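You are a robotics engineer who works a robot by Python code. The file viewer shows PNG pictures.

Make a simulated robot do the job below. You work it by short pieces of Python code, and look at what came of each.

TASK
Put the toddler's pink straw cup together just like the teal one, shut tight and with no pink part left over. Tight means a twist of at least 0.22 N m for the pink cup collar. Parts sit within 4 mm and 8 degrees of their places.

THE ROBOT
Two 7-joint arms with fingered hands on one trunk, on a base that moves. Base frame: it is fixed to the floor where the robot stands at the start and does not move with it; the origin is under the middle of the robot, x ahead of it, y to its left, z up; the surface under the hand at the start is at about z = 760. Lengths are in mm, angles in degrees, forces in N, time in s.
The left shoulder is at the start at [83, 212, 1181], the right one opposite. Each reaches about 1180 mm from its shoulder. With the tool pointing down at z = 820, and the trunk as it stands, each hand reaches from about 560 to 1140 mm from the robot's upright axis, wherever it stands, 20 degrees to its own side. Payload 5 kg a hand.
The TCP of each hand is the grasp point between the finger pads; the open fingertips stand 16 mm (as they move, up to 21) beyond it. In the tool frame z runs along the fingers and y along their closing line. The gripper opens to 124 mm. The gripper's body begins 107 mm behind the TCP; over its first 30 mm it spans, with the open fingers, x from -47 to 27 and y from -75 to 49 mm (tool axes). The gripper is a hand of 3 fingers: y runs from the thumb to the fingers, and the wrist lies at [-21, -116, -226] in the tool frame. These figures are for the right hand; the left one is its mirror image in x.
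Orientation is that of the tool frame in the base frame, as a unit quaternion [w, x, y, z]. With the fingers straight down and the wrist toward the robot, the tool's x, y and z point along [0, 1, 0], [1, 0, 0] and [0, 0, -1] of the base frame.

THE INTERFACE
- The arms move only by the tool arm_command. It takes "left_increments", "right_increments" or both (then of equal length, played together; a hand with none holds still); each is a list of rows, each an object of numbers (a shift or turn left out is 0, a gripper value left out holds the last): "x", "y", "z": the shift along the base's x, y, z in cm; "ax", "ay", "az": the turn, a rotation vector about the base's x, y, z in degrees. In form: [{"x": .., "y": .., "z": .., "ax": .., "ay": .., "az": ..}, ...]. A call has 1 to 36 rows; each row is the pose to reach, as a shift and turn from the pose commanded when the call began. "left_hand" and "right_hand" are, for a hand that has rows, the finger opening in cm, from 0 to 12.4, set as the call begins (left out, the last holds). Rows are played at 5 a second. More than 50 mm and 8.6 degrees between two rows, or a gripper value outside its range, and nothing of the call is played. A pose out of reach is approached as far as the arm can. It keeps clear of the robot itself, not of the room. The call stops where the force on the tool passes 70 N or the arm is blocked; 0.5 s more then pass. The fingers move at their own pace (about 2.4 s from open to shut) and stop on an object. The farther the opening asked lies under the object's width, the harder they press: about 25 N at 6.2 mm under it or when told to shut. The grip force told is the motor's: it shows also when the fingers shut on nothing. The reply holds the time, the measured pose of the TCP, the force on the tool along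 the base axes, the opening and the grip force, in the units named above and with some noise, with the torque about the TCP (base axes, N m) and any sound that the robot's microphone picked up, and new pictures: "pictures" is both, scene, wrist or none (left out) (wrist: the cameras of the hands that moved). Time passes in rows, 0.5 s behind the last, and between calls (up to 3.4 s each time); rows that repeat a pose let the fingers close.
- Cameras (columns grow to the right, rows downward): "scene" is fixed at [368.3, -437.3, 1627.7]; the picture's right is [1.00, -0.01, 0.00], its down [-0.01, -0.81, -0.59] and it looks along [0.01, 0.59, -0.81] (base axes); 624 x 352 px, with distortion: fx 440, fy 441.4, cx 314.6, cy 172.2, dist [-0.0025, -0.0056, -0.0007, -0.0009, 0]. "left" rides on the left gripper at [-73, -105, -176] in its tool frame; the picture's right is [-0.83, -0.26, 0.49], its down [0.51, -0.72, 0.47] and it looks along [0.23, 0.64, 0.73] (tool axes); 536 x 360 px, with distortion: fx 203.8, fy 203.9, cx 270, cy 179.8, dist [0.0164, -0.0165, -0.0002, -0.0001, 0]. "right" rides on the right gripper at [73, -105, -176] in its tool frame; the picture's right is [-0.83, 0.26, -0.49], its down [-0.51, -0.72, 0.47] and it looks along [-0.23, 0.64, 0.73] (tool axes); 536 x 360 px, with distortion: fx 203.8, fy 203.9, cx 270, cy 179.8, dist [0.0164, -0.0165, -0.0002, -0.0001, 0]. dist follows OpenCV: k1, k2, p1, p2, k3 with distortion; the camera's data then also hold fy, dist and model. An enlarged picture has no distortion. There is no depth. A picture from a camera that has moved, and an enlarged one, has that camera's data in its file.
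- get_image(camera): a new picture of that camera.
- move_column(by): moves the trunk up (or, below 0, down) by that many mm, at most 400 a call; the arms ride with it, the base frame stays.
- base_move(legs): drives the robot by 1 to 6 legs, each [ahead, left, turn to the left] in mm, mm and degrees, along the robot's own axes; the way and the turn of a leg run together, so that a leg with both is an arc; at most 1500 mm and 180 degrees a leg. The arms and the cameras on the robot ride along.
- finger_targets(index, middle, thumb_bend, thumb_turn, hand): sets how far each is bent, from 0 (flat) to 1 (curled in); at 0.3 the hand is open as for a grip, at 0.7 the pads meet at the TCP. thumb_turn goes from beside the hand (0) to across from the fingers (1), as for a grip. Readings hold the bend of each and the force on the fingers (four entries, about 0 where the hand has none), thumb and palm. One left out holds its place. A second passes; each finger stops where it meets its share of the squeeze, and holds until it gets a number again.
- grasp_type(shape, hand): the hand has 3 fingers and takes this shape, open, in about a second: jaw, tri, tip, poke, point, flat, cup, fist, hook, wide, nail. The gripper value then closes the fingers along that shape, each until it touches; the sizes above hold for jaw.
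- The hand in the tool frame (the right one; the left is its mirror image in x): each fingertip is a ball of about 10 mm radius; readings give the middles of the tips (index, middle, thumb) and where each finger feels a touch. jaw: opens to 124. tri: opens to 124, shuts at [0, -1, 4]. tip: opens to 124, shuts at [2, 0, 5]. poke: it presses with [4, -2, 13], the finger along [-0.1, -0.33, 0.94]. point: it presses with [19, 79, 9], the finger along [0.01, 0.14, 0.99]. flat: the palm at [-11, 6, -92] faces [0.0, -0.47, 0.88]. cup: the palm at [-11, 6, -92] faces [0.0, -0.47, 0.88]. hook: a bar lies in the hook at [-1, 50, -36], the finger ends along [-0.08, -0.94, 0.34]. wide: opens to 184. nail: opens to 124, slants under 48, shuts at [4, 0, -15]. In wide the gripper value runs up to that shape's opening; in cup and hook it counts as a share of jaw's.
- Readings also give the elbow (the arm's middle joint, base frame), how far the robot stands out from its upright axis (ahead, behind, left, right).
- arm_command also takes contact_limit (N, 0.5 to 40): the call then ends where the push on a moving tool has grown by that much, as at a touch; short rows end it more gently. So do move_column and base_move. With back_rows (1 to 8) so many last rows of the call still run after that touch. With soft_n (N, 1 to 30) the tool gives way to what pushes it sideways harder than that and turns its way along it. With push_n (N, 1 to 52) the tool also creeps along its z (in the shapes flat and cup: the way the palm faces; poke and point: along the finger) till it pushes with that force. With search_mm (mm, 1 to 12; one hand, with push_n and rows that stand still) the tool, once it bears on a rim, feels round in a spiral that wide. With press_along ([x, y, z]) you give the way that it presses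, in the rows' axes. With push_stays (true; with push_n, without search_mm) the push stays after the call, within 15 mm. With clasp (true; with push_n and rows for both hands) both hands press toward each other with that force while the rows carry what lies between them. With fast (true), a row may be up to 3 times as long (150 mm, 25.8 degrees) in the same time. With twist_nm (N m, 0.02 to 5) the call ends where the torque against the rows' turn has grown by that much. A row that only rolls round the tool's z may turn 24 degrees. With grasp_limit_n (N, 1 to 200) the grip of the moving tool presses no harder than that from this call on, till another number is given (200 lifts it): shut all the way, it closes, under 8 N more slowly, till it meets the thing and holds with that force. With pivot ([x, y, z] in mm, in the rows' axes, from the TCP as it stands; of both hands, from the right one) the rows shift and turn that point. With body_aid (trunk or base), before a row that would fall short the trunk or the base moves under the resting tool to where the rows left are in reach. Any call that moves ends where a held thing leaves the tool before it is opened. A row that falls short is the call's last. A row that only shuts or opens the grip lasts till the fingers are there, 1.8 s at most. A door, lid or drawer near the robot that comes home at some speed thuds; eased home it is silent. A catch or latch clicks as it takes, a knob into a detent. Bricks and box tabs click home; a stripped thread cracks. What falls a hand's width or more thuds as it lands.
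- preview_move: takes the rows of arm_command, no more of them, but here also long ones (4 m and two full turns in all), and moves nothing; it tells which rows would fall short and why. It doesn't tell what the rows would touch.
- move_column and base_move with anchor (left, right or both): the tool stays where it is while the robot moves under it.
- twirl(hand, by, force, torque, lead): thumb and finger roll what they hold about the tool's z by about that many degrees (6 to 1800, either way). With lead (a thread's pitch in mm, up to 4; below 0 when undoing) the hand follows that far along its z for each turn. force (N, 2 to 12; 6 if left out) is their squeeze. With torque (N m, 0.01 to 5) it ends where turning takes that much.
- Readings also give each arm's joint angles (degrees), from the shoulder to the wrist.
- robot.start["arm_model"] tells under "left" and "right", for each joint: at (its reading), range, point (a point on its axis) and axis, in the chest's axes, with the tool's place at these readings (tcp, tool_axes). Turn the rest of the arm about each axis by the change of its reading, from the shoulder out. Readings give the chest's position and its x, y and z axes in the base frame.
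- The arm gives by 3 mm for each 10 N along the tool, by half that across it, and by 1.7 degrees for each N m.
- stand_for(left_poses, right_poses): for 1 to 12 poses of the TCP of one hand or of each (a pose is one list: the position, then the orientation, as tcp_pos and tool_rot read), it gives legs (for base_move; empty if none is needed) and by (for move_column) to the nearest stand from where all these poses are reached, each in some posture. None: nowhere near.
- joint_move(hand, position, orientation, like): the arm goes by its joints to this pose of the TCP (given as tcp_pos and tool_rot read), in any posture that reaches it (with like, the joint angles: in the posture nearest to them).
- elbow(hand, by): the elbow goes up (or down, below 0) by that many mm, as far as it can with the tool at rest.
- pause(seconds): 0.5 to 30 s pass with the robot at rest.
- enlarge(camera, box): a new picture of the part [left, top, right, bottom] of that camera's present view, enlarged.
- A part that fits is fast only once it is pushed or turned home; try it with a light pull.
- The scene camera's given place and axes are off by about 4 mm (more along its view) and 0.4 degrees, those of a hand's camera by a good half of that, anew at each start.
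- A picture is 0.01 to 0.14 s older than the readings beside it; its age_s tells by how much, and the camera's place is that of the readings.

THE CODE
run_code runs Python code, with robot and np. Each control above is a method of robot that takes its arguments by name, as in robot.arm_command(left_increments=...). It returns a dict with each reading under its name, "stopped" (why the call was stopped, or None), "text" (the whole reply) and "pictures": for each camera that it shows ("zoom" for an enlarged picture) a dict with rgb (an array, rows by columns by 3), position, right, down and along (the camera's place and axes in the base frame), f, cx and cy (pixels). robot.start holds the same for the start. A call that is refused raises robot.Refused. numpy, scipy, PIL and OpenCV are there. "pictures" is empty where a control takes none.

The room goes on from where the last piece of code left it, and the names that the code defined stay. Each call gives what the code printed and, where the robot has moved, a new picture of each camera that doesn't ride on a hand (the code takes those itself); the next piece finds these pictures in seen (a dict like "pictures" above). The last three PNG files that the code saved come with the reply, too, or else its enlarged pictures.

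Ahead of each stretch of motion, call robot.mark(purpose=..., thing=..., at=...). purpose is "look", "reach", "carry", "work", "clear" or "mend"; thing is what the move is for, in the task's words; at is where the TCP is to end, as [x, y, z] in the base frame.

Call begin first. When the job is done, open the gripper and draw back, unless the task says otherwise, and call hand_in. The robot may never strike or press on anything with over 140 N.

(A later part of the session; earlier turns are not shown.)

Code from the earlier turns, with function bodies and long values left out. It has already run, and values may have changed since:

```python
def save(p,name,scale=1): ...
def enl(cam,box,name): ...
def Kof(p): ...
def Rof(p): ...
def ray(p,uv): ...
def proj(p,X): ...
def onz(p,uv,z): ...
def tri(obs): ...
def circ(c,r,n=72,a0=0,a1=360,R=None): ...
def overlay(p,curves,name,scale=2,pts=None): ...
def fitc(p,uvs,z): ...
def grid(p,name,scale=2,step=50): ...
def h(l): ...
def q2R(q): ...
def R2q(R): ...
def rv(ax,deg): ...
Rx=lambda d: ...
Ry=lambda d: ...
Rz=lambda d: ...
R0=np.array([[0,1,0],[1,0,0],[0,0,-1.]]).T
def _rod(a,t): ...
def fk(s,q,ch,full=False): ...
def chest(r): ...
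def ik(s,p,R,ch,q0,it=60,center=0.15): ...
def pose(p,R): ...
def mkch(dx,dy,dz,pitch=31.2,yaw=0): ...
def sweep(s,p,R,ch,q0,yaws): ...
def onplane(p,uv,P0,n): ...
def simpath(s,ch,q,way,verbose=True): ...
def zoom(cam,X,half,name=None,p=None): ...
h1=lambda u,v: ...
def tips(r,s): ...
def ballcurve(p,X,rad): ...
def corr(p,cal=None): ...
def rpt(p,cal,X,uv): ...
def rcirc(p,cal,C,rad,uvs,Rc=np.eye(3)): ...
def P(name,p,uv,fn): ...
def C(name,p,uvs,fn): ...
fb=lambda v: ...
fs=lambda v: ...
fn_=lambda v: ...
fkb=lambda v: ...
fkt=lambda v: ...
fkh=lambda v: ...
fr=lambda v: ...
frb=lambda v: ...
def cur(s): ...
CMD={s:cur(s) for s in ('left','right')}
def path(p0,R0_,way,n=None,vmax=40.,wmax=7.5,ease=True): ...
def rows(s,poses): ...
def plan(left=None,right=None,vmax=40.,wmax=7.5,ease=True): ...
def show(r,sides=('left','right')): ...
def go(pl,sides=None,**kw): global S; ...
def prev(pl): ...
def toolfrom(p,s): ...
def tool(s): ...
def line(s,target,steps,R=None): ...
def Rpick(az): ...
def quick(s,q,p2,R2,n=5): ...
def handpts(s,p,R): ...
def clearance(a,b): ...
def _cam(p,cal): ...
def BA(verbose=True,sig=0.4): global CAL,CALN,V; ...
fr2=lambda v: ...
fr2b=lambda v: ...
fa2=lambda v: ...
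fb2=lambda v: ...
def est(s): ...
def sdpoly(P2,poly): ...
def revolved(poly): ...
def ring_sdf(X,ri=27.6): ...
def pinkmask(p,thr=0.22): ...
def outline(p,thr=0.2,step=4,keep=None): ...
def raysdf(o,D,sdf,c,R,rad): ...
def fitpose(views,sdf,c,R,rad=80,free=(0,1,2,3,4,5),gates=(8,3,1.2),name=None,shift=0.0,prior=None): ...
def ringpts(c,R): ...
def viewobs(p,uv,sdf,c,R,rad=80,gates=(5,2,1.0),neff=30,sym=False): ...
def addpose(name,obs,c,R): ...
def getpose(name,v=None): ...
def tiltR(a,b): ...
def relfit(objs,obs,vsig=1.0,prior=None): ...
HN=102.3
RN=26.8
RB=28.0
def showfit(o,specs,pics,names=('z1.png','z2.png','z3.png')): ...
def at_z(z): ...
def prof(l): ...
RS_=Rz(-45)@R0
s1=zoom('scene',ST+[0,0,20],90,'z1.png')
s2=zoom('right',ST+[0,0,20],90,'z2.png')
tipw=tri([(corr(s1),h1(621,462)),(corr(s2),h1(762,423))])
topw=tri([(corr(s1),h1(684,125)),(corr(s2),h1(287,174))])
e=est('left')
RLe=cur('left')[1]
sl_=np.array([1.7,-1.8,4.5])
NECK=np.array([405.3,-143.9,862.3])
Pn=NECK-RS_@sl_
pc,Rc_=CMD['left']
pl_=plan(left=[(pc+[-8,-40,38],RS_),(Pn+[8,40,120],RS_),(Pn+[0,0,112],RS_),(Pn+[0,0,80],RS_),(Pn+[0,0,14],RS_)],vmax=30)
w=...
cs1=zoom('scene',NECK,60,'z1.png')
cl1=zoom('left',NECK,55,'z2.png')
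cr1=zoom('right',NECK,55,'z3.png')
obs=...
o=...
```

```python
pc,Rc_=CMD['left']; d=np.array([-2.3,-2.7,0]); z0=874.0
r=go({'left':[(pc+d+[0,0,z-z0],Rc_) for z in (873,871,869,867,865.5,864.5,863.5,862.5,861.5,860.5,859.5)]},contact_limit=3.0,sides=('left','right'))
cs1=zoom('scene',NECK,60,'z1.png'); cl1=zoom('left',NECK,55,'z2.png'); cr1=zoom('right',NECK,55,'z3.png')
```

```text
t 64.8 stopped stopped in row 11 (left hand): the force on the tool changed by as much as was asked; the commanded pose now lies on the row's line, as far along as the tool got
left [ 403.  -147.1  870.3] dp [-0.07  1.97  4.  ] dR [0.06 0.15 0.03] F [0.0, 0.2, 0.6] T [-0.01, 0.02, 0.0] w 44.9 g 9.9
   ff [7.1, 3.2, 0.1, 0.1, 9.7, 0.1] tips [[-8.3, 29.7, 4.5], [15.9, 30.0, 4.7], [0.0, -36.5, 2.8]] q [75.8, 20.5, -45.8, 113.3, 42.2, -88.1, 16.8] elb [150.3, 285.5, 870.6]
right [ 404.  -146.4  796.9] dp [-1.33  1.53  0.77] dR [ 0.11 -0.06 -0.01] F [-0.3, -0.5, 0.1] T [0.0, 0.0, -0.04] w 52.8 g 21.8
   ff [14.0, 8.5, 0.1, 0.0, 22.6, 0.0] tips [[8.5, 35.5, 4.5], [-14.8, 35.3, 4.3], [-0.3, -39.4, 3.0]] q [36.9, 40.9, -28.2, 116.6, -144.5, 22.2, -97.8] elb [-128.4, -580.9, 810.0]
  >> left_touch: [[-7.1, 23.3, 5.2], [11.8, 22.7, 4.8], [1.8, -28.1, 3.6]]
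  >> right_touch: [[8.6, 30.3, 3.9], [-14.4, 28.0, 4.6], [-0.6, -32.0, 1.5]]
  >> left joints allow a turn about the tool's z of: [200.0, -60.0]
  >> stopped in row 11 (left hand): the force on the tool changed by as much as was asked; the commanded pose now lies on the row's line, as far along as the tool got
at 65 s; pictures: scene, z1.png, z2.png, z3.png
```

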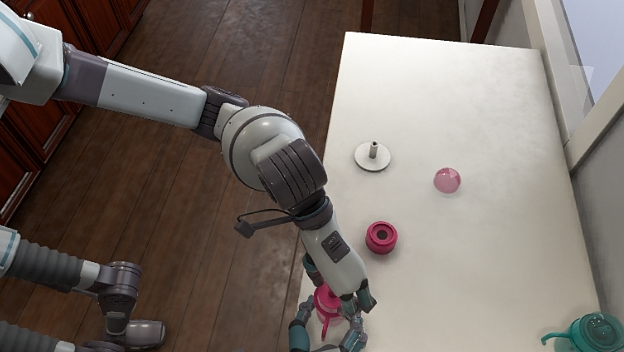

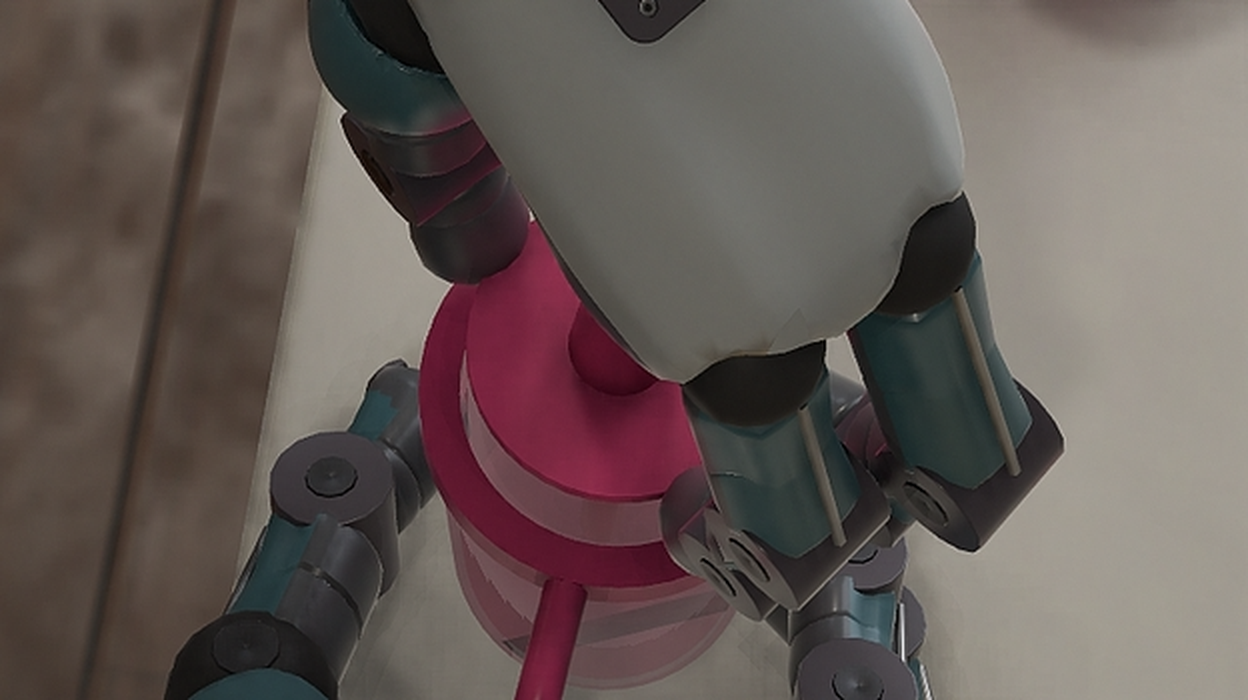

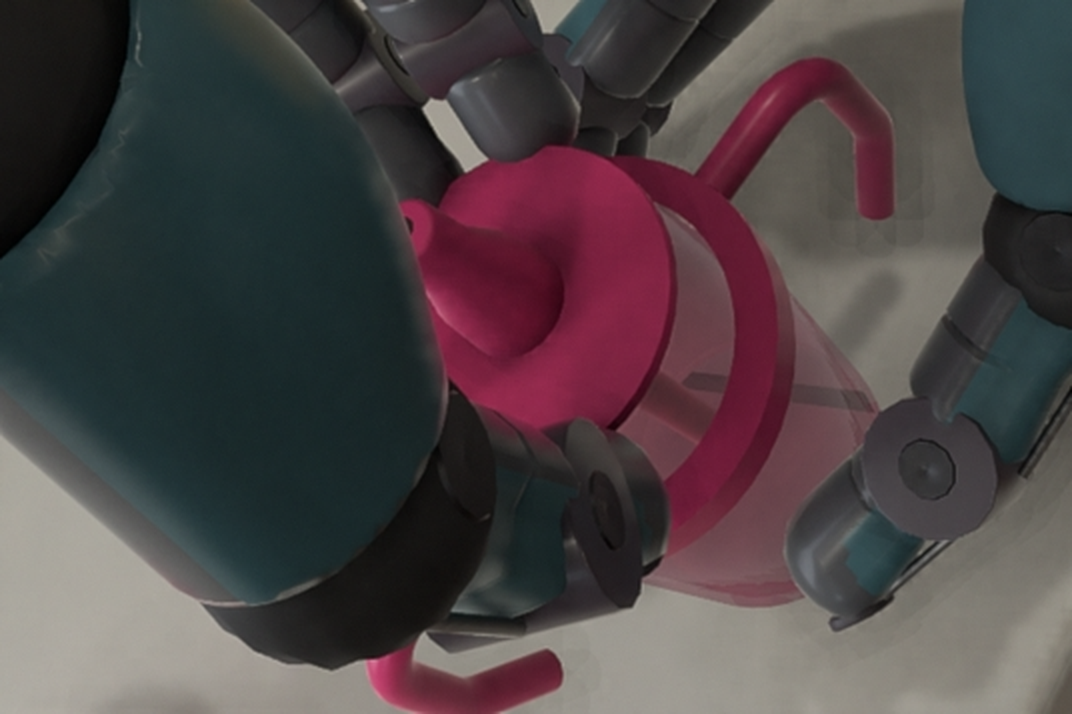

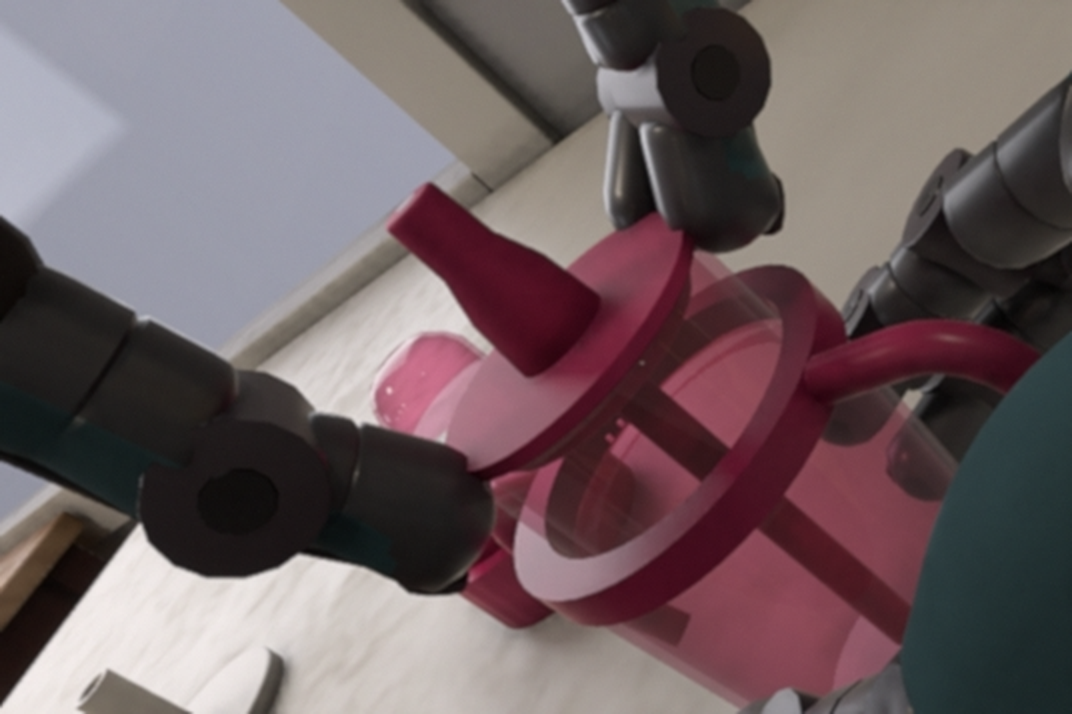

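```python
CMD['left']=(CMD['left'][0]+[0,-1.5,0],CMD['left'][1])
KC=np.array([V['kx'],V['ky'],786.2]); RK=Rz(0)@R0; kl=np.array([3.0,-1.0,-3.0])
PK=KC-RK@kl
pc,Rc_=CMD['left']
w=[(pc,Rc_)]*2+path(pc,Rc_,[(pc+[0,0,58],Rc_),(np.array([465,-60,915.]),Rz(-22)@R0),(PK+[-3,-5,70],RK),(PK+[0,0,35],RK),(PK,RK)],vmax=30)
print(np.array([x[0] for x in w]).round(0).tolist())
robot.mark(purpose='reach',thing='pink cup collar',at=[float(x) for x in PK.round()])
r=go({'left':w},left_hand=8.6)
e=est('left'); print(e,PK,(KC-e)@cur('left')[1])
k1=zoom('scene',KC,60,'z1.png'); cr1=zoom('right',NECK,55,'z3.png'); cs1=zoom('scene',NECK,60,'z2.png')
```

```text
[[403.0, -149.0, 870.0], [403.0, -149.0, 870.0], [403.0, -149.0, 885.0], [403.0, -149.0, 911.0], [403.0, -149.0, 928.0], [408.0, -141.0, 928.0], [423.0, -120.0, 925.0], [441.0, -94.0, 922.0], [459.0, -68.0, 917.0], [473.0, -49.0, 911.0], [488.0, -29.0, 898.0], [502.0, -11.0, 881.0], [511.0, 1.0, 861.0], [515.0, 7.0, 840.0], [516.0, 9.0, 814.0], [516.0, 9.0, 793.0], [516.0, 9.0, 783.0]]
t 69.9 stopped None
left [516.3  12.9 783.2] dp [-0.11  3.65  0.  ] dR [0.   0.   0.16] F [0.0, 0.6, 0.4] T [0.01, 0.0, 0.01] w 85.3 g 0.0
   ff [0.1, 0.0, 0.0, 0.0, 0.0, 0.1] tips [[-9.2, 52.4, 5.0], [15.7, 52.8, 5.1], [0.0, -54.1, 4.9]] q [69.8, 25.8, -41.3, 104.0, 19.9, -87.8, 43.6] elb [109.1, 327.5, 851.9]
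  >> right_touch: [[9.1, 30.7, 3.2], [-14.7, 28.1, 4.8], [-0.9, -31.9, 1.7]]
  >> left joints allow a turn about the tool's z of: [220.0, -50.0]
[516.46  12.43 783.1 ] [516.41   9.25 783.2 ] [-0.18 -1.05 -3.1 ]
at 70 s; pictures: scene, z1.png, z3.png, z2.png
```

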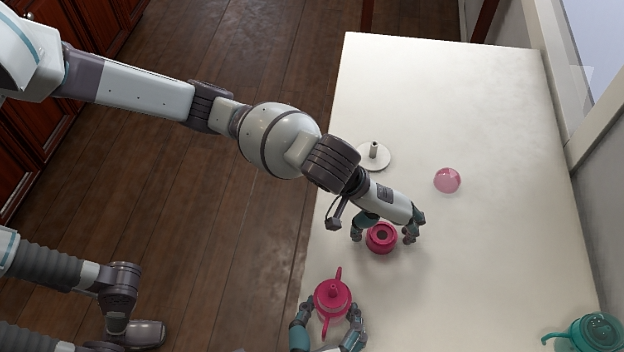

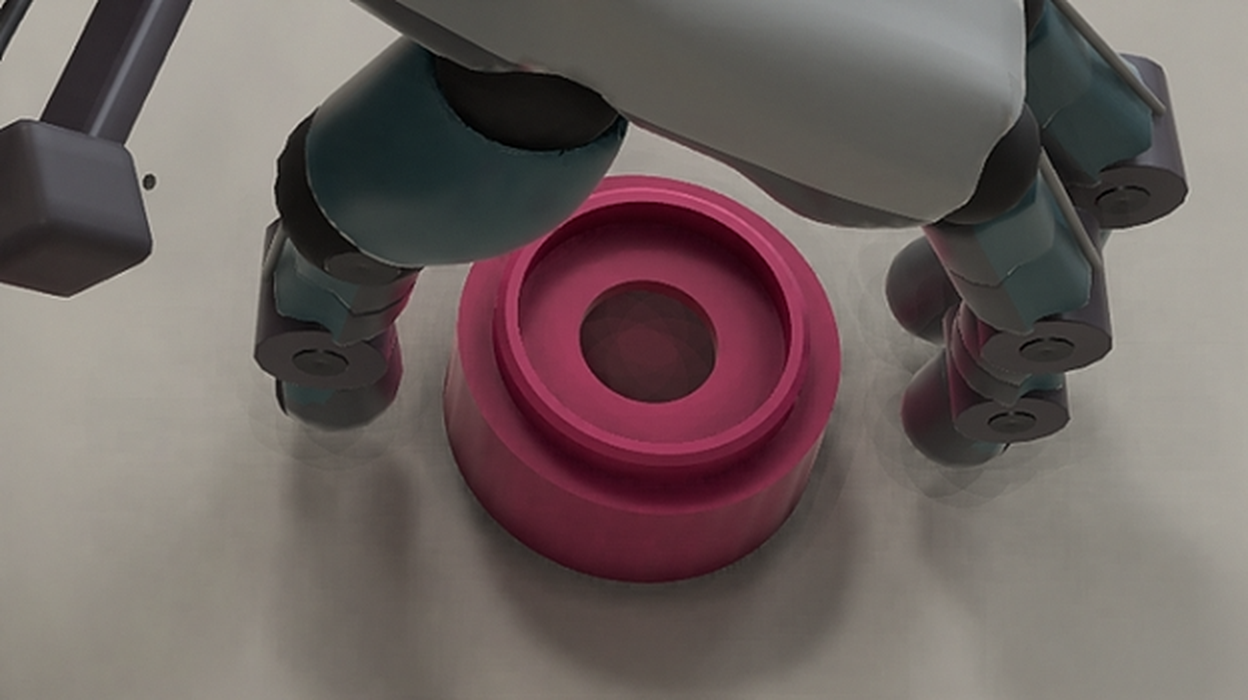

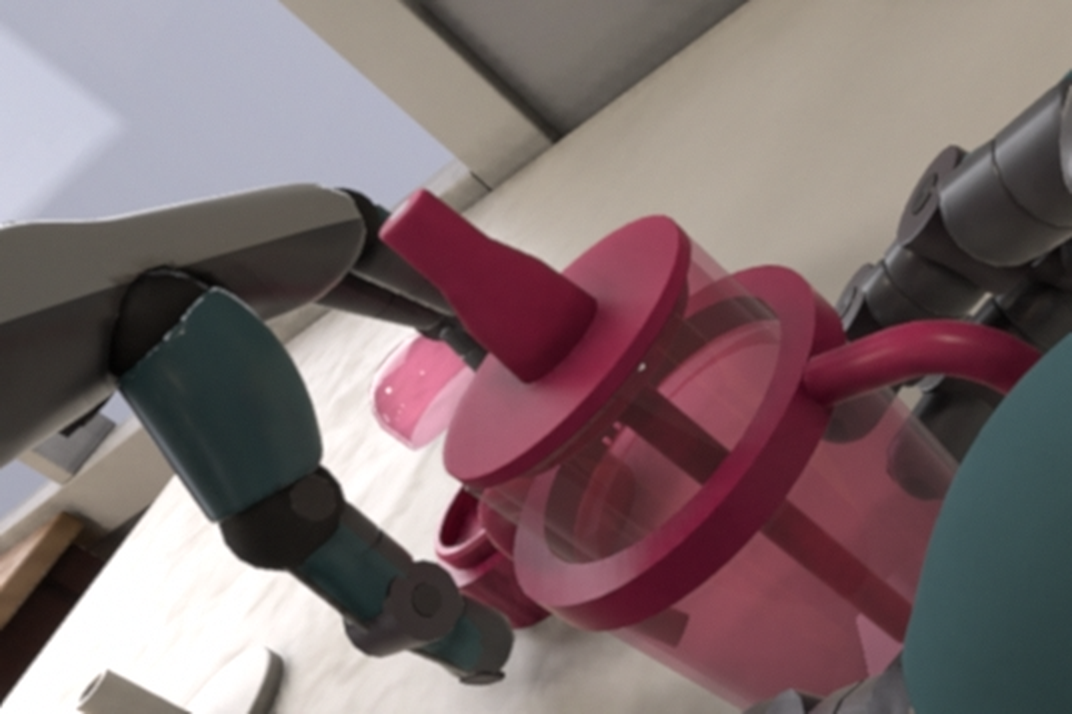

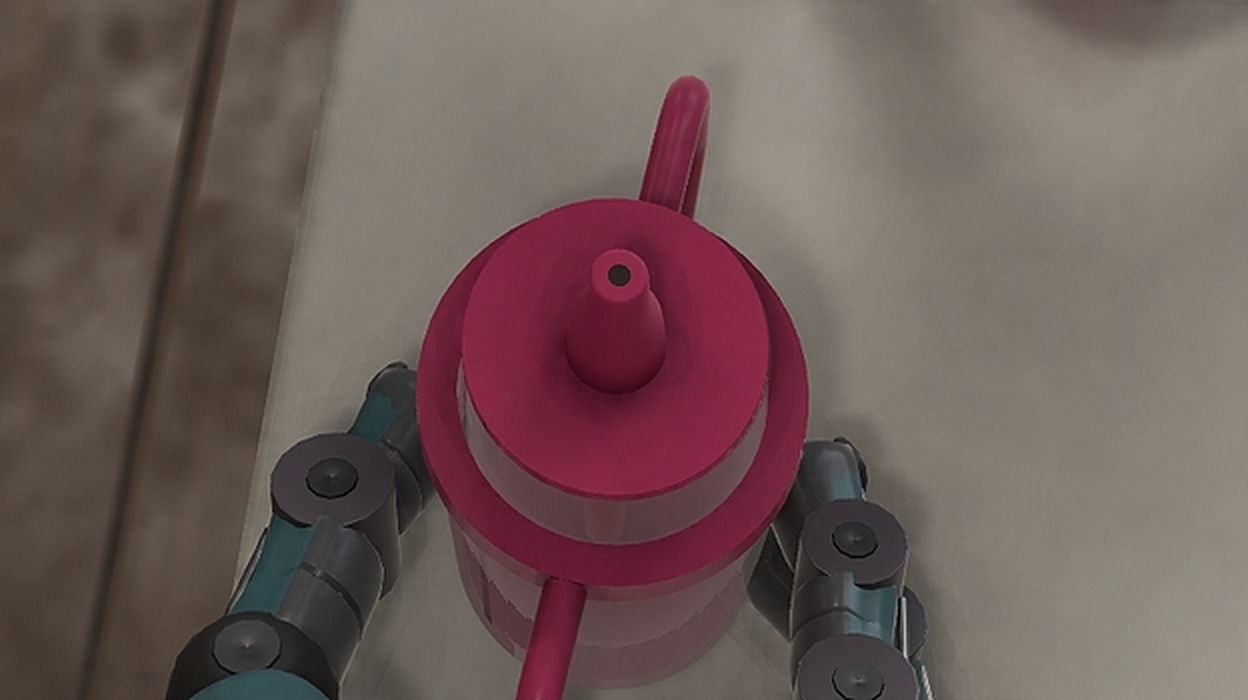

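```python
CMD['left']=(e.copy(),CMD['left'][1])
Pc=e+[0,-2.2,0]
r=go({'left':[(Pc,RK)]*6},left_hand=0.0,grasp_limit_n=20)
k1=zoom('scene',KC,60,'z1.png'); k2=zoom('left',KC,50,'z2.png')
```

```text
t 71.6 stopped None
left [517.9   8.7 782.5] dp [ 1.44 -1.53 -0.6 ] dR [0.   0.   0.16] F [-0.3, -0.4, 0.5] T [0.0, 0.01, 0.03] w 57.3 g 20.0
   ff [10.0, 5.6, 0.1, 0.1, 15.5, 0.1] tips [[-8.7, 37.2, 5.2], [15.4, 38.1, 5.8], [-0.1, -40.0, 3.8]] q [69.8, 25.6, -41.3, 103.9, 19.8, -87.8, 43.6] elb [109.8, 325.5, 848.5]
  >> left_mean force: [0.07, 0.01, 0.22]
  >> left_touch: [[-6.9, 30.8, 5.0], [14.0, 31.2, 4.4], [0.8, -33.3, 2.4]]
  >> right_mean force: [-0.29, -0.34, 0.54]
  >> right_touch: [[8.8, 30.3, 4.2], [-13.9, 28.4, 4.4], [-0.1, -32.4, 1.6]]
  >> left joints allow a turn about the tool's z of: [220.0, -50.0]
at 72 s; pictures: scene, z1.png, z2.png
```

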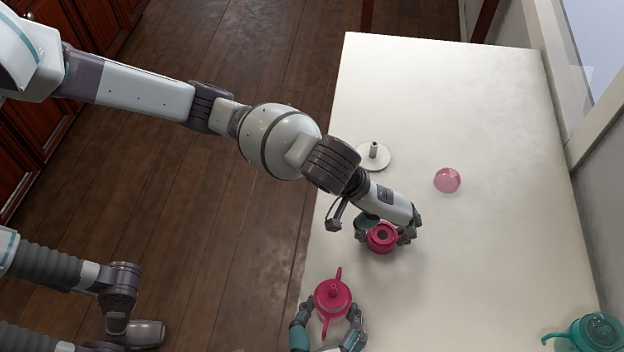

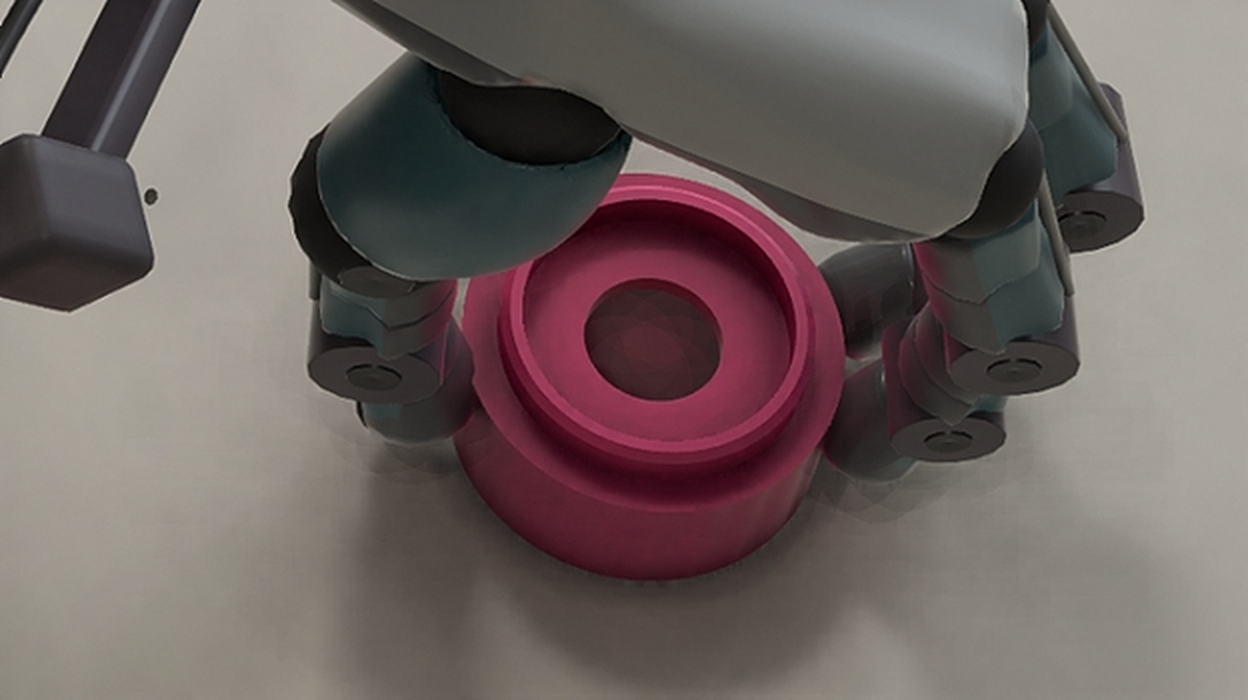

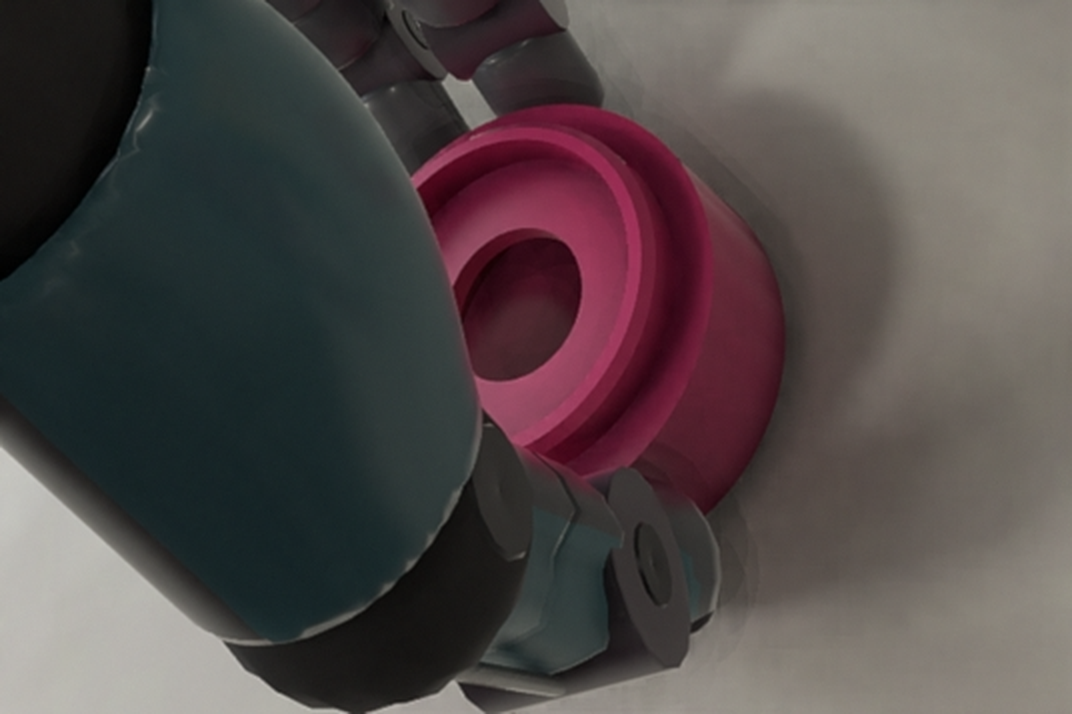

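```python
NECK=np.array([404.6,-144.6,862.0])
kl=np.array([3.0,-1.0,-3.5])
def kpose(zbot,yaw,c=None):
    c=NECK if c is None else c
    R=Rz(yaw)@R0; return (np.array([c[0],c[1],zbot+26])-R@kl,R)
pc,Rc_=CMD['left']
w=path(pc,Rc_,[(pc+[0,0,30],Rc_),(pc+[-25,-32,115],Rc_),(kpose(912,0)[0]+[20,28,0],RK),kpose(908,0)],vmax=30)+path(*kpose(908,0),[kpose(870,0)],vmax=14)
print(np.array([x[0] for x in w]).round(0).tolist())
prev({'left':w})
prev({'left':[w[5],w[-5],w[-1],kpose(848,0)]+[kpose(846,-a) for a in range(20,241,20)]})
```

```text
[[516.0, 10.0, 795.0], [516.0, 10.0, 819.0], [511.0, 4.0, 850.0], [502.0, -8.0, 879.0], [491.0, -23.0, 899.0], [478.0, -41.0, 912.0], [462.0, -66.0, 923.0], [444.0, -93.0, 931.0], [426.0, -118.0, 934.0], [413.0, -138.0, 933.0], [406.0, -148.0, 930.0], [406.0, -148.0, 918.0], [406.0, -148.0, 905.0], [406.0, -148.0, 892.0]]
every row is in reach
left fingertips at the last pose, as now bent (base frame): [[443.0, -158.0, 887.0], [444.0, -133.0, 887.0], [366.0, -149.0, 889.0]]
left hand would fall short: row 14, 15, 16 (row 14: joint 3, 7 at its end (1 is at the shoulder); short by 2.0 mm and 43.0 degrees; another posture of the arm reaches the last pose; with body_aid the robot looks for a place from which the rows are in reach)
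left fingertips at the last pose, as now bent (base frame): [[397.0, -107.0, 863.0], [375.0, -119.0, 863.0], [427.0, -179.0, 865.0]]
at 72 s; pictures: scene
```

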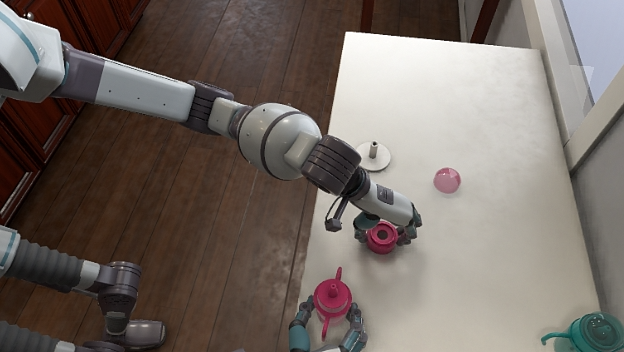

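```python
robot.mark(purpose='carry',thing='pink cup collar',at=[406,-148,872])
w=path(pc,Rc_,[(pc+[0,0,30],Rc_),(pc+[-25,-32,115],Rc_),(kpose(912,0)[0]+[20,28,0],RK),kpose(908,0)],vmax=28)+[kpose(z,0) for z in (903,894,884,876,872,871)]
r=go({'left':w})
cs1=zoom('scene',NECK+[0,0,10],62,'z1.png'); cl1=zoom('left',NECK+[0,0,10],55,'z2.png'); cr1=zoom('right',NECK+[0,0,10],58,'z3.png')
```

```text
t 75.4 stopped None
left [ 406.3 -148.   892.1] dp [ 0.7 -0.4 -1.4] dR [-0.08  0.08  0.16] F [-0.5, 0.8, -1.2] T [-0.02, 0.0, 0.03] w 56.4 g 19.8
   ff [11.8, 7.0, 0.1, 0.0, 18.9, 0.0] tips [[-8.7, 37.2, 5.2], [15.7, 36.8, 5.6], [0.0, -41.3, 3.3]] q [78.9, 13.9, -51.5, 115.5, 17.9, -110.5, 57.8] elb [175.3, 226.2, 878.9]
  >> left_touch: [[-7.8, 30.1, 5.2], [15.1, 29.6, 4.5], [0.9, -33.0, 3.6]]
  >> right_touch: [[9.0, 30.3, 4.1], [-13.7, 27.6, 4.3], [0.1, -31.3, 1.5]]
  >> left joints allow a turn about the tool's z of: [250.0, -10.0]
at 75 s; pictures: scene, z1.png, z2.png, z3.png
```

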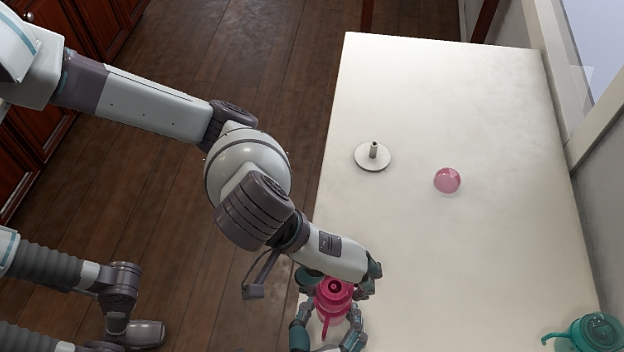

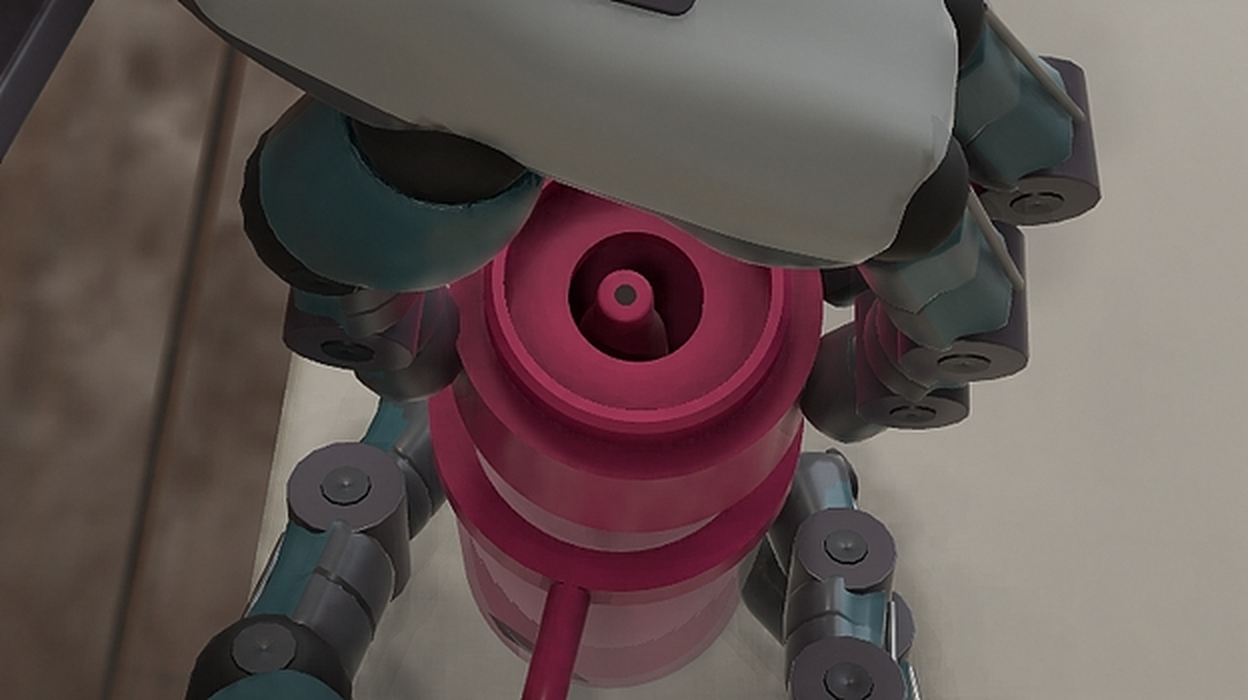

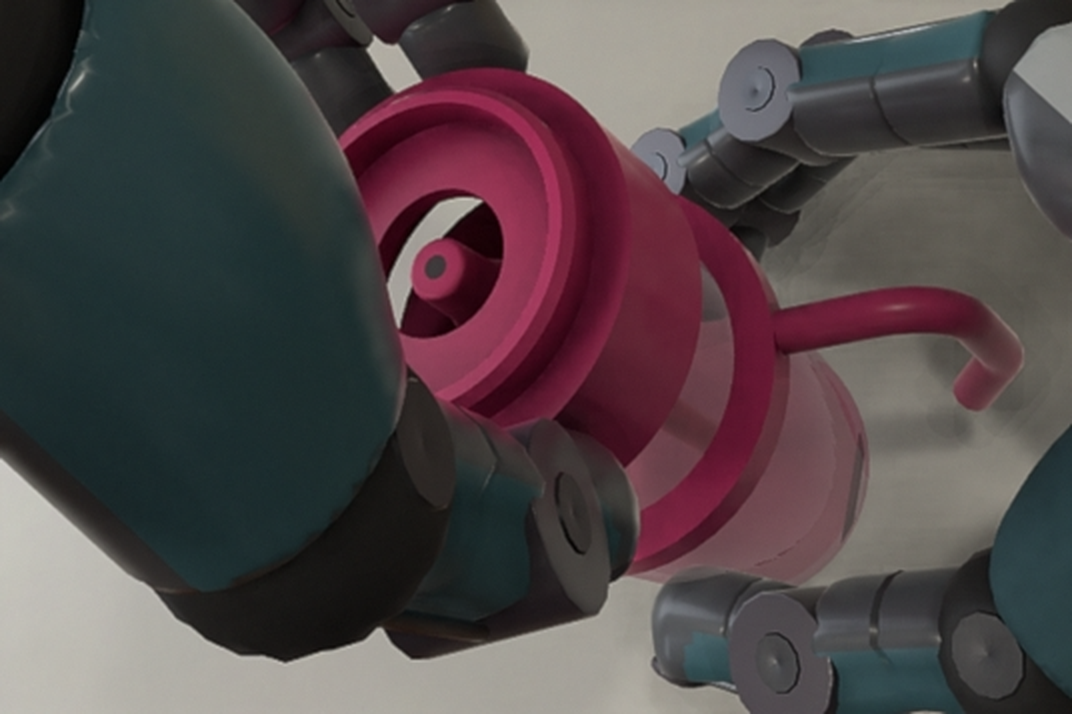

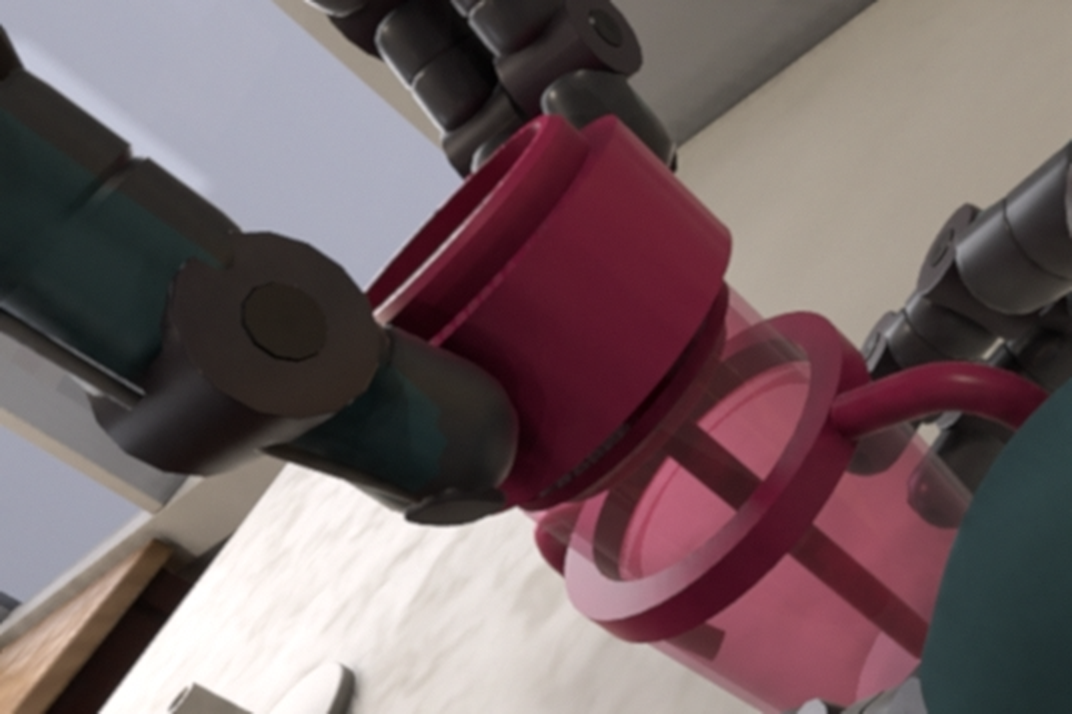

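```python
obs=[(cs1,'k',0,12,[(568,297),(636,232),(704,297),(636,362)]),(cs1,'k',0,32.9,[(822,290),(720,458),(635,478),(540,452),(470,380)]),(cs1,'k',-26,32.9,[(630,533),(720,513),(540,508)]),
(cs1,'cup',32.9,0,[(625,294)]),(cs1,'ring',3.5,35,[(620,590),(700,574),(530,565),(432,420),(800,450)]),(cs1,'cup',-HN,RB,[(612,687),(510,645),(700,645)]),
(cl1,'k',0,12,[(450,189),(503,240),(470,315),(420,337),(395,215)]),(cl1,'k',0,32.9,[(490,68),(570,97),(620,170),(628,240),(605,335),(560,408)]),(cl1,'k',-26,32.9,[(701,290),(685,375),(640,455)]),
(cl1,'cup',32.9,0,[(435,266)]),(cl1,'ring',3.5,35,[(740,250),(774,350),(750,450),(690,530)]),(cl1,'cup',-HN,RB,[(869,465),(840,552)]),
(cr1,'k',0,32.9,[(612,115),(520,245),(440,340)]),(cr1,'k',-26,32.9,[(731,245),(700,325),(620,425),(530,495)]),(cr1,'ring',3.5,35,[(805,311),(841,350),(566,570),(605,621)]),(cr1,'cup',0,RN,[(726,295),(690,385),(600,480)])]
o=relfit({'k':(NECK+[0,0,33],[5,5,5,5,5]),'cup':(NECK,[2,2,0.7,.8,.8]),'ring':(NECK+[0,0,-23.4],[2,2,0.7,.6,.6])},obs)
showfit(o,[('k',0,32.9),('k',-26,32.9),('ring',3.5,35),('cup',0,RN),('cup',-HN,RB),('k',0,12)],[cs1,cl1,cr1])
print(est('left'),CMD['left'][0])
```

```text
k [ 406.03 -144.93  894.52] tilt [-1.21  0.65] sd [0.59 0.57 0.51 0.39 0.41]
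cup [ 404.3  -144.5   862.35] tilt [0.53 0.02] sd [0.61 0.6  0.49 0.15 0.17]
ring [ 404.57 -144.59  838.71] tilt [0.04 0.1 ] sd [0.6  0.59 0.48 0.37 0.47]
view offs [-0.4  0.2  0.   0.   0.1  2.9  0.4 -0.4 -0.5]
res [('s', 'k', 0, 0.1), ('s', 'k', 0, 0.6), ('s', 'k', -26, 0.2), ('s', 'cup', 32.9, 0.2), ('s', 'ring', 3.5, 0.2), ('s', 'cup', -102.3, 0.4), ('l', 'k', 0, 0.4), ('l', 'k', 0, 0.2), ('l', 'k', -26, 0.4), ('l', 'cup', 32.9, 0.6), ('l', 'ring', 3.5, 0.4), ('l', 'cup', -102.3, 0.3), ('r', 'k', 0, 1.0), ('r', 'k', -26, 0.9), ('r', 'ring', 3.5, 0.2), ('r', 'cup', 0, 0.3)]
[ 406.64 -148.1   893.04] [ 405.6 -147.6  893.5]
at 75 s; pictures: z1.png, z2.png, z3.png
```

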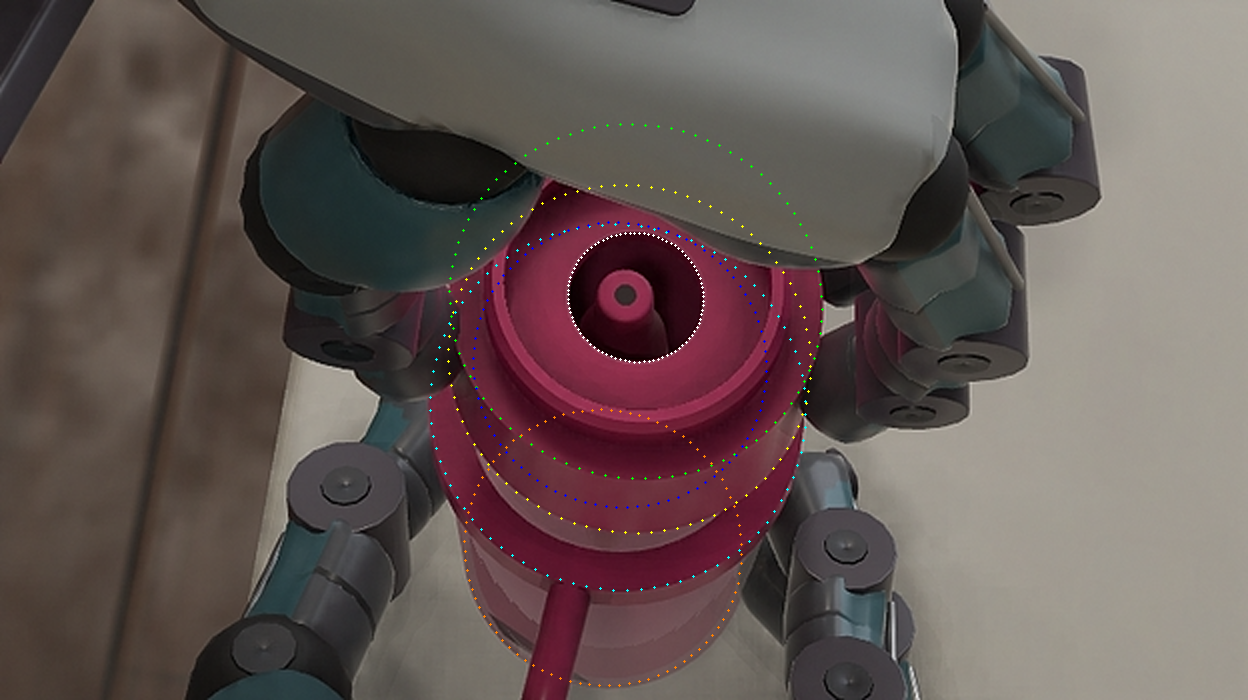

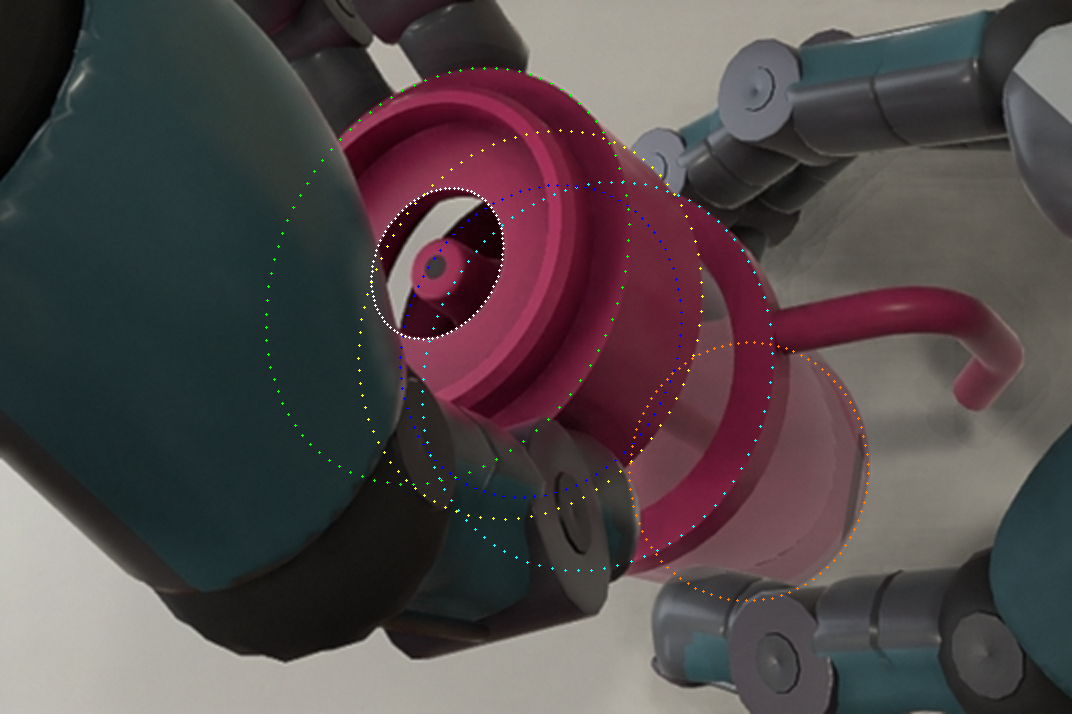

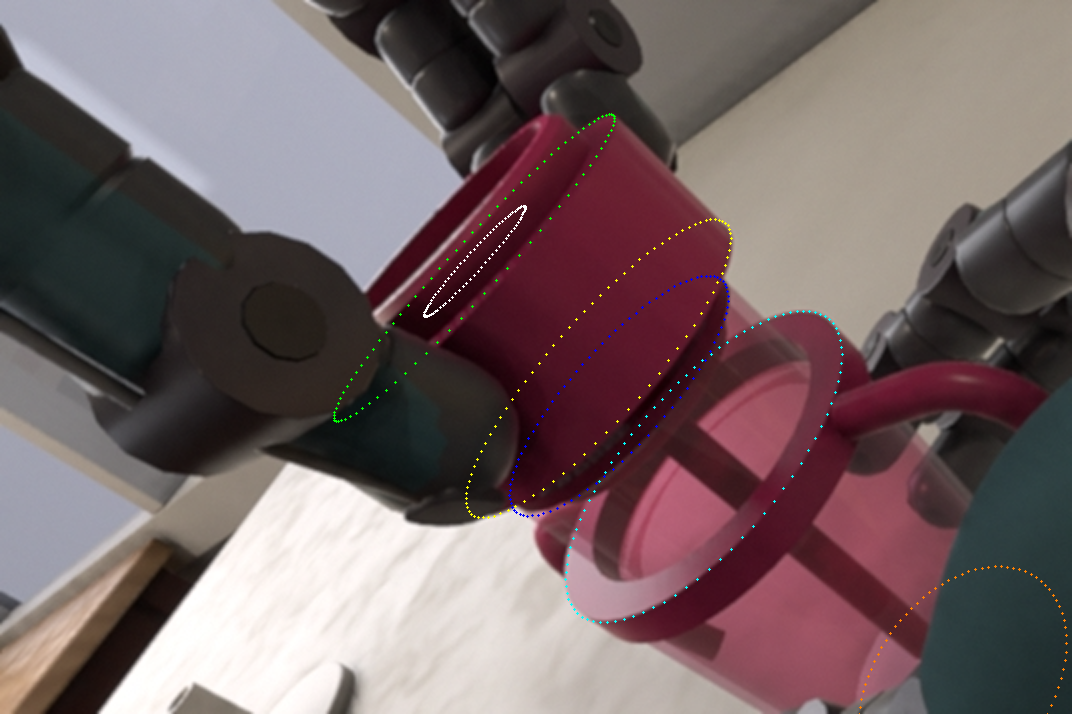

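```python
pc,Rc_=CMD['left']
kc=o['k'][0]; e=est('left'); kl=(kc-e)@Rc_
dR=tiltR(1.3,-0.6); RK1=dR@Rc_
ctr=pc+Rc_@kl+np.array([404.4-kc[0],-144.5-kc[1],0]); zk=kc[2]-26
def kz(zbot): return (ctr+[0,0,zbot-zk]-RK1@kl,RK1)
r=go({'left':[kz(z) for z in (868,866,864,862,860,858,856,854,852.5,851,849.5,848,846.5,845,843.5,842)]},contact_limit=3.0,sides=('left','right'))
print('collar bottom',(est('left')+cur('left')[1]@kl)-[0,0,26])
cs1=zoom('scene',NECK,62,'z1.png'); cr1=zoom('right',NECK,55,'z3.png')
```

```text
t 78.6 stopped stopped in row 13 (left hand): the force on the tool changed by as much as was asked; the commanded pose now lies on the row's line, as far along as the tool got
left [ 404.9 -148.9  875.9] dp [ 0.92 -1.76  8.99] dR [-0.41  0.03  0.16] F [0.1, -0.1, 0.9] T [0.04, 0.03, 0.02] w 56.3 g 20.1
   ff [12.6, 7.4, 0.1, 0.0, 19.8, 0.0] tips [[-9.1, 35.1, 5.1], [14.4, 37.0, 6.2], [0.0, -41.3, 3.3]] q [78.3, 14.6, -53.4, 115.1, 16.6, -109.2, 58.4] elb [171.0, 231.5, 876.2]
right [ 404.4 -146.4  796.5] dp [-0.93  1.53  0.37] dR [ 0.11 -0.06 -0.01] F [0.6, 0.2, 1.7] T [0.0, -0.01, 0.04] w 52.8 g 22.4
   ff [14.0, 7.6, 0.0, 0.0, 21.1, 0.0] tips [[9.6, 35.8, 4.8], [-15.1, 35.2, 5.0], [-0.5, -38.6, 4.8]] q [37.0, 40.8, -28.3, 116.6, -144.5, 22.2, -97.8] elb [-127.2, -583.1, 813.6]
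  >> left_touch: [[-7.5, 29.4, 4.5], [13.5, 29.9, 4.9], [2.1, -33.5, 2.7]]
  >> right_touch: [[9.4, 29.5, 4.4], [-14.2, 27.7, 5.2], [0.3, -31.9, 2.4]]
  >> left joints allow a turn about the tool's z of: [250.0, -10.0]
  >> stopped in row 13 (left hand): the force on the tool changed by as much as was asked; the commanded pose now lies on the row's line, as far along as the tool got
collar bottom [ 405.32 -146.    851.25]
at 79 s; pictures: scene, z1.png, z3.png
```

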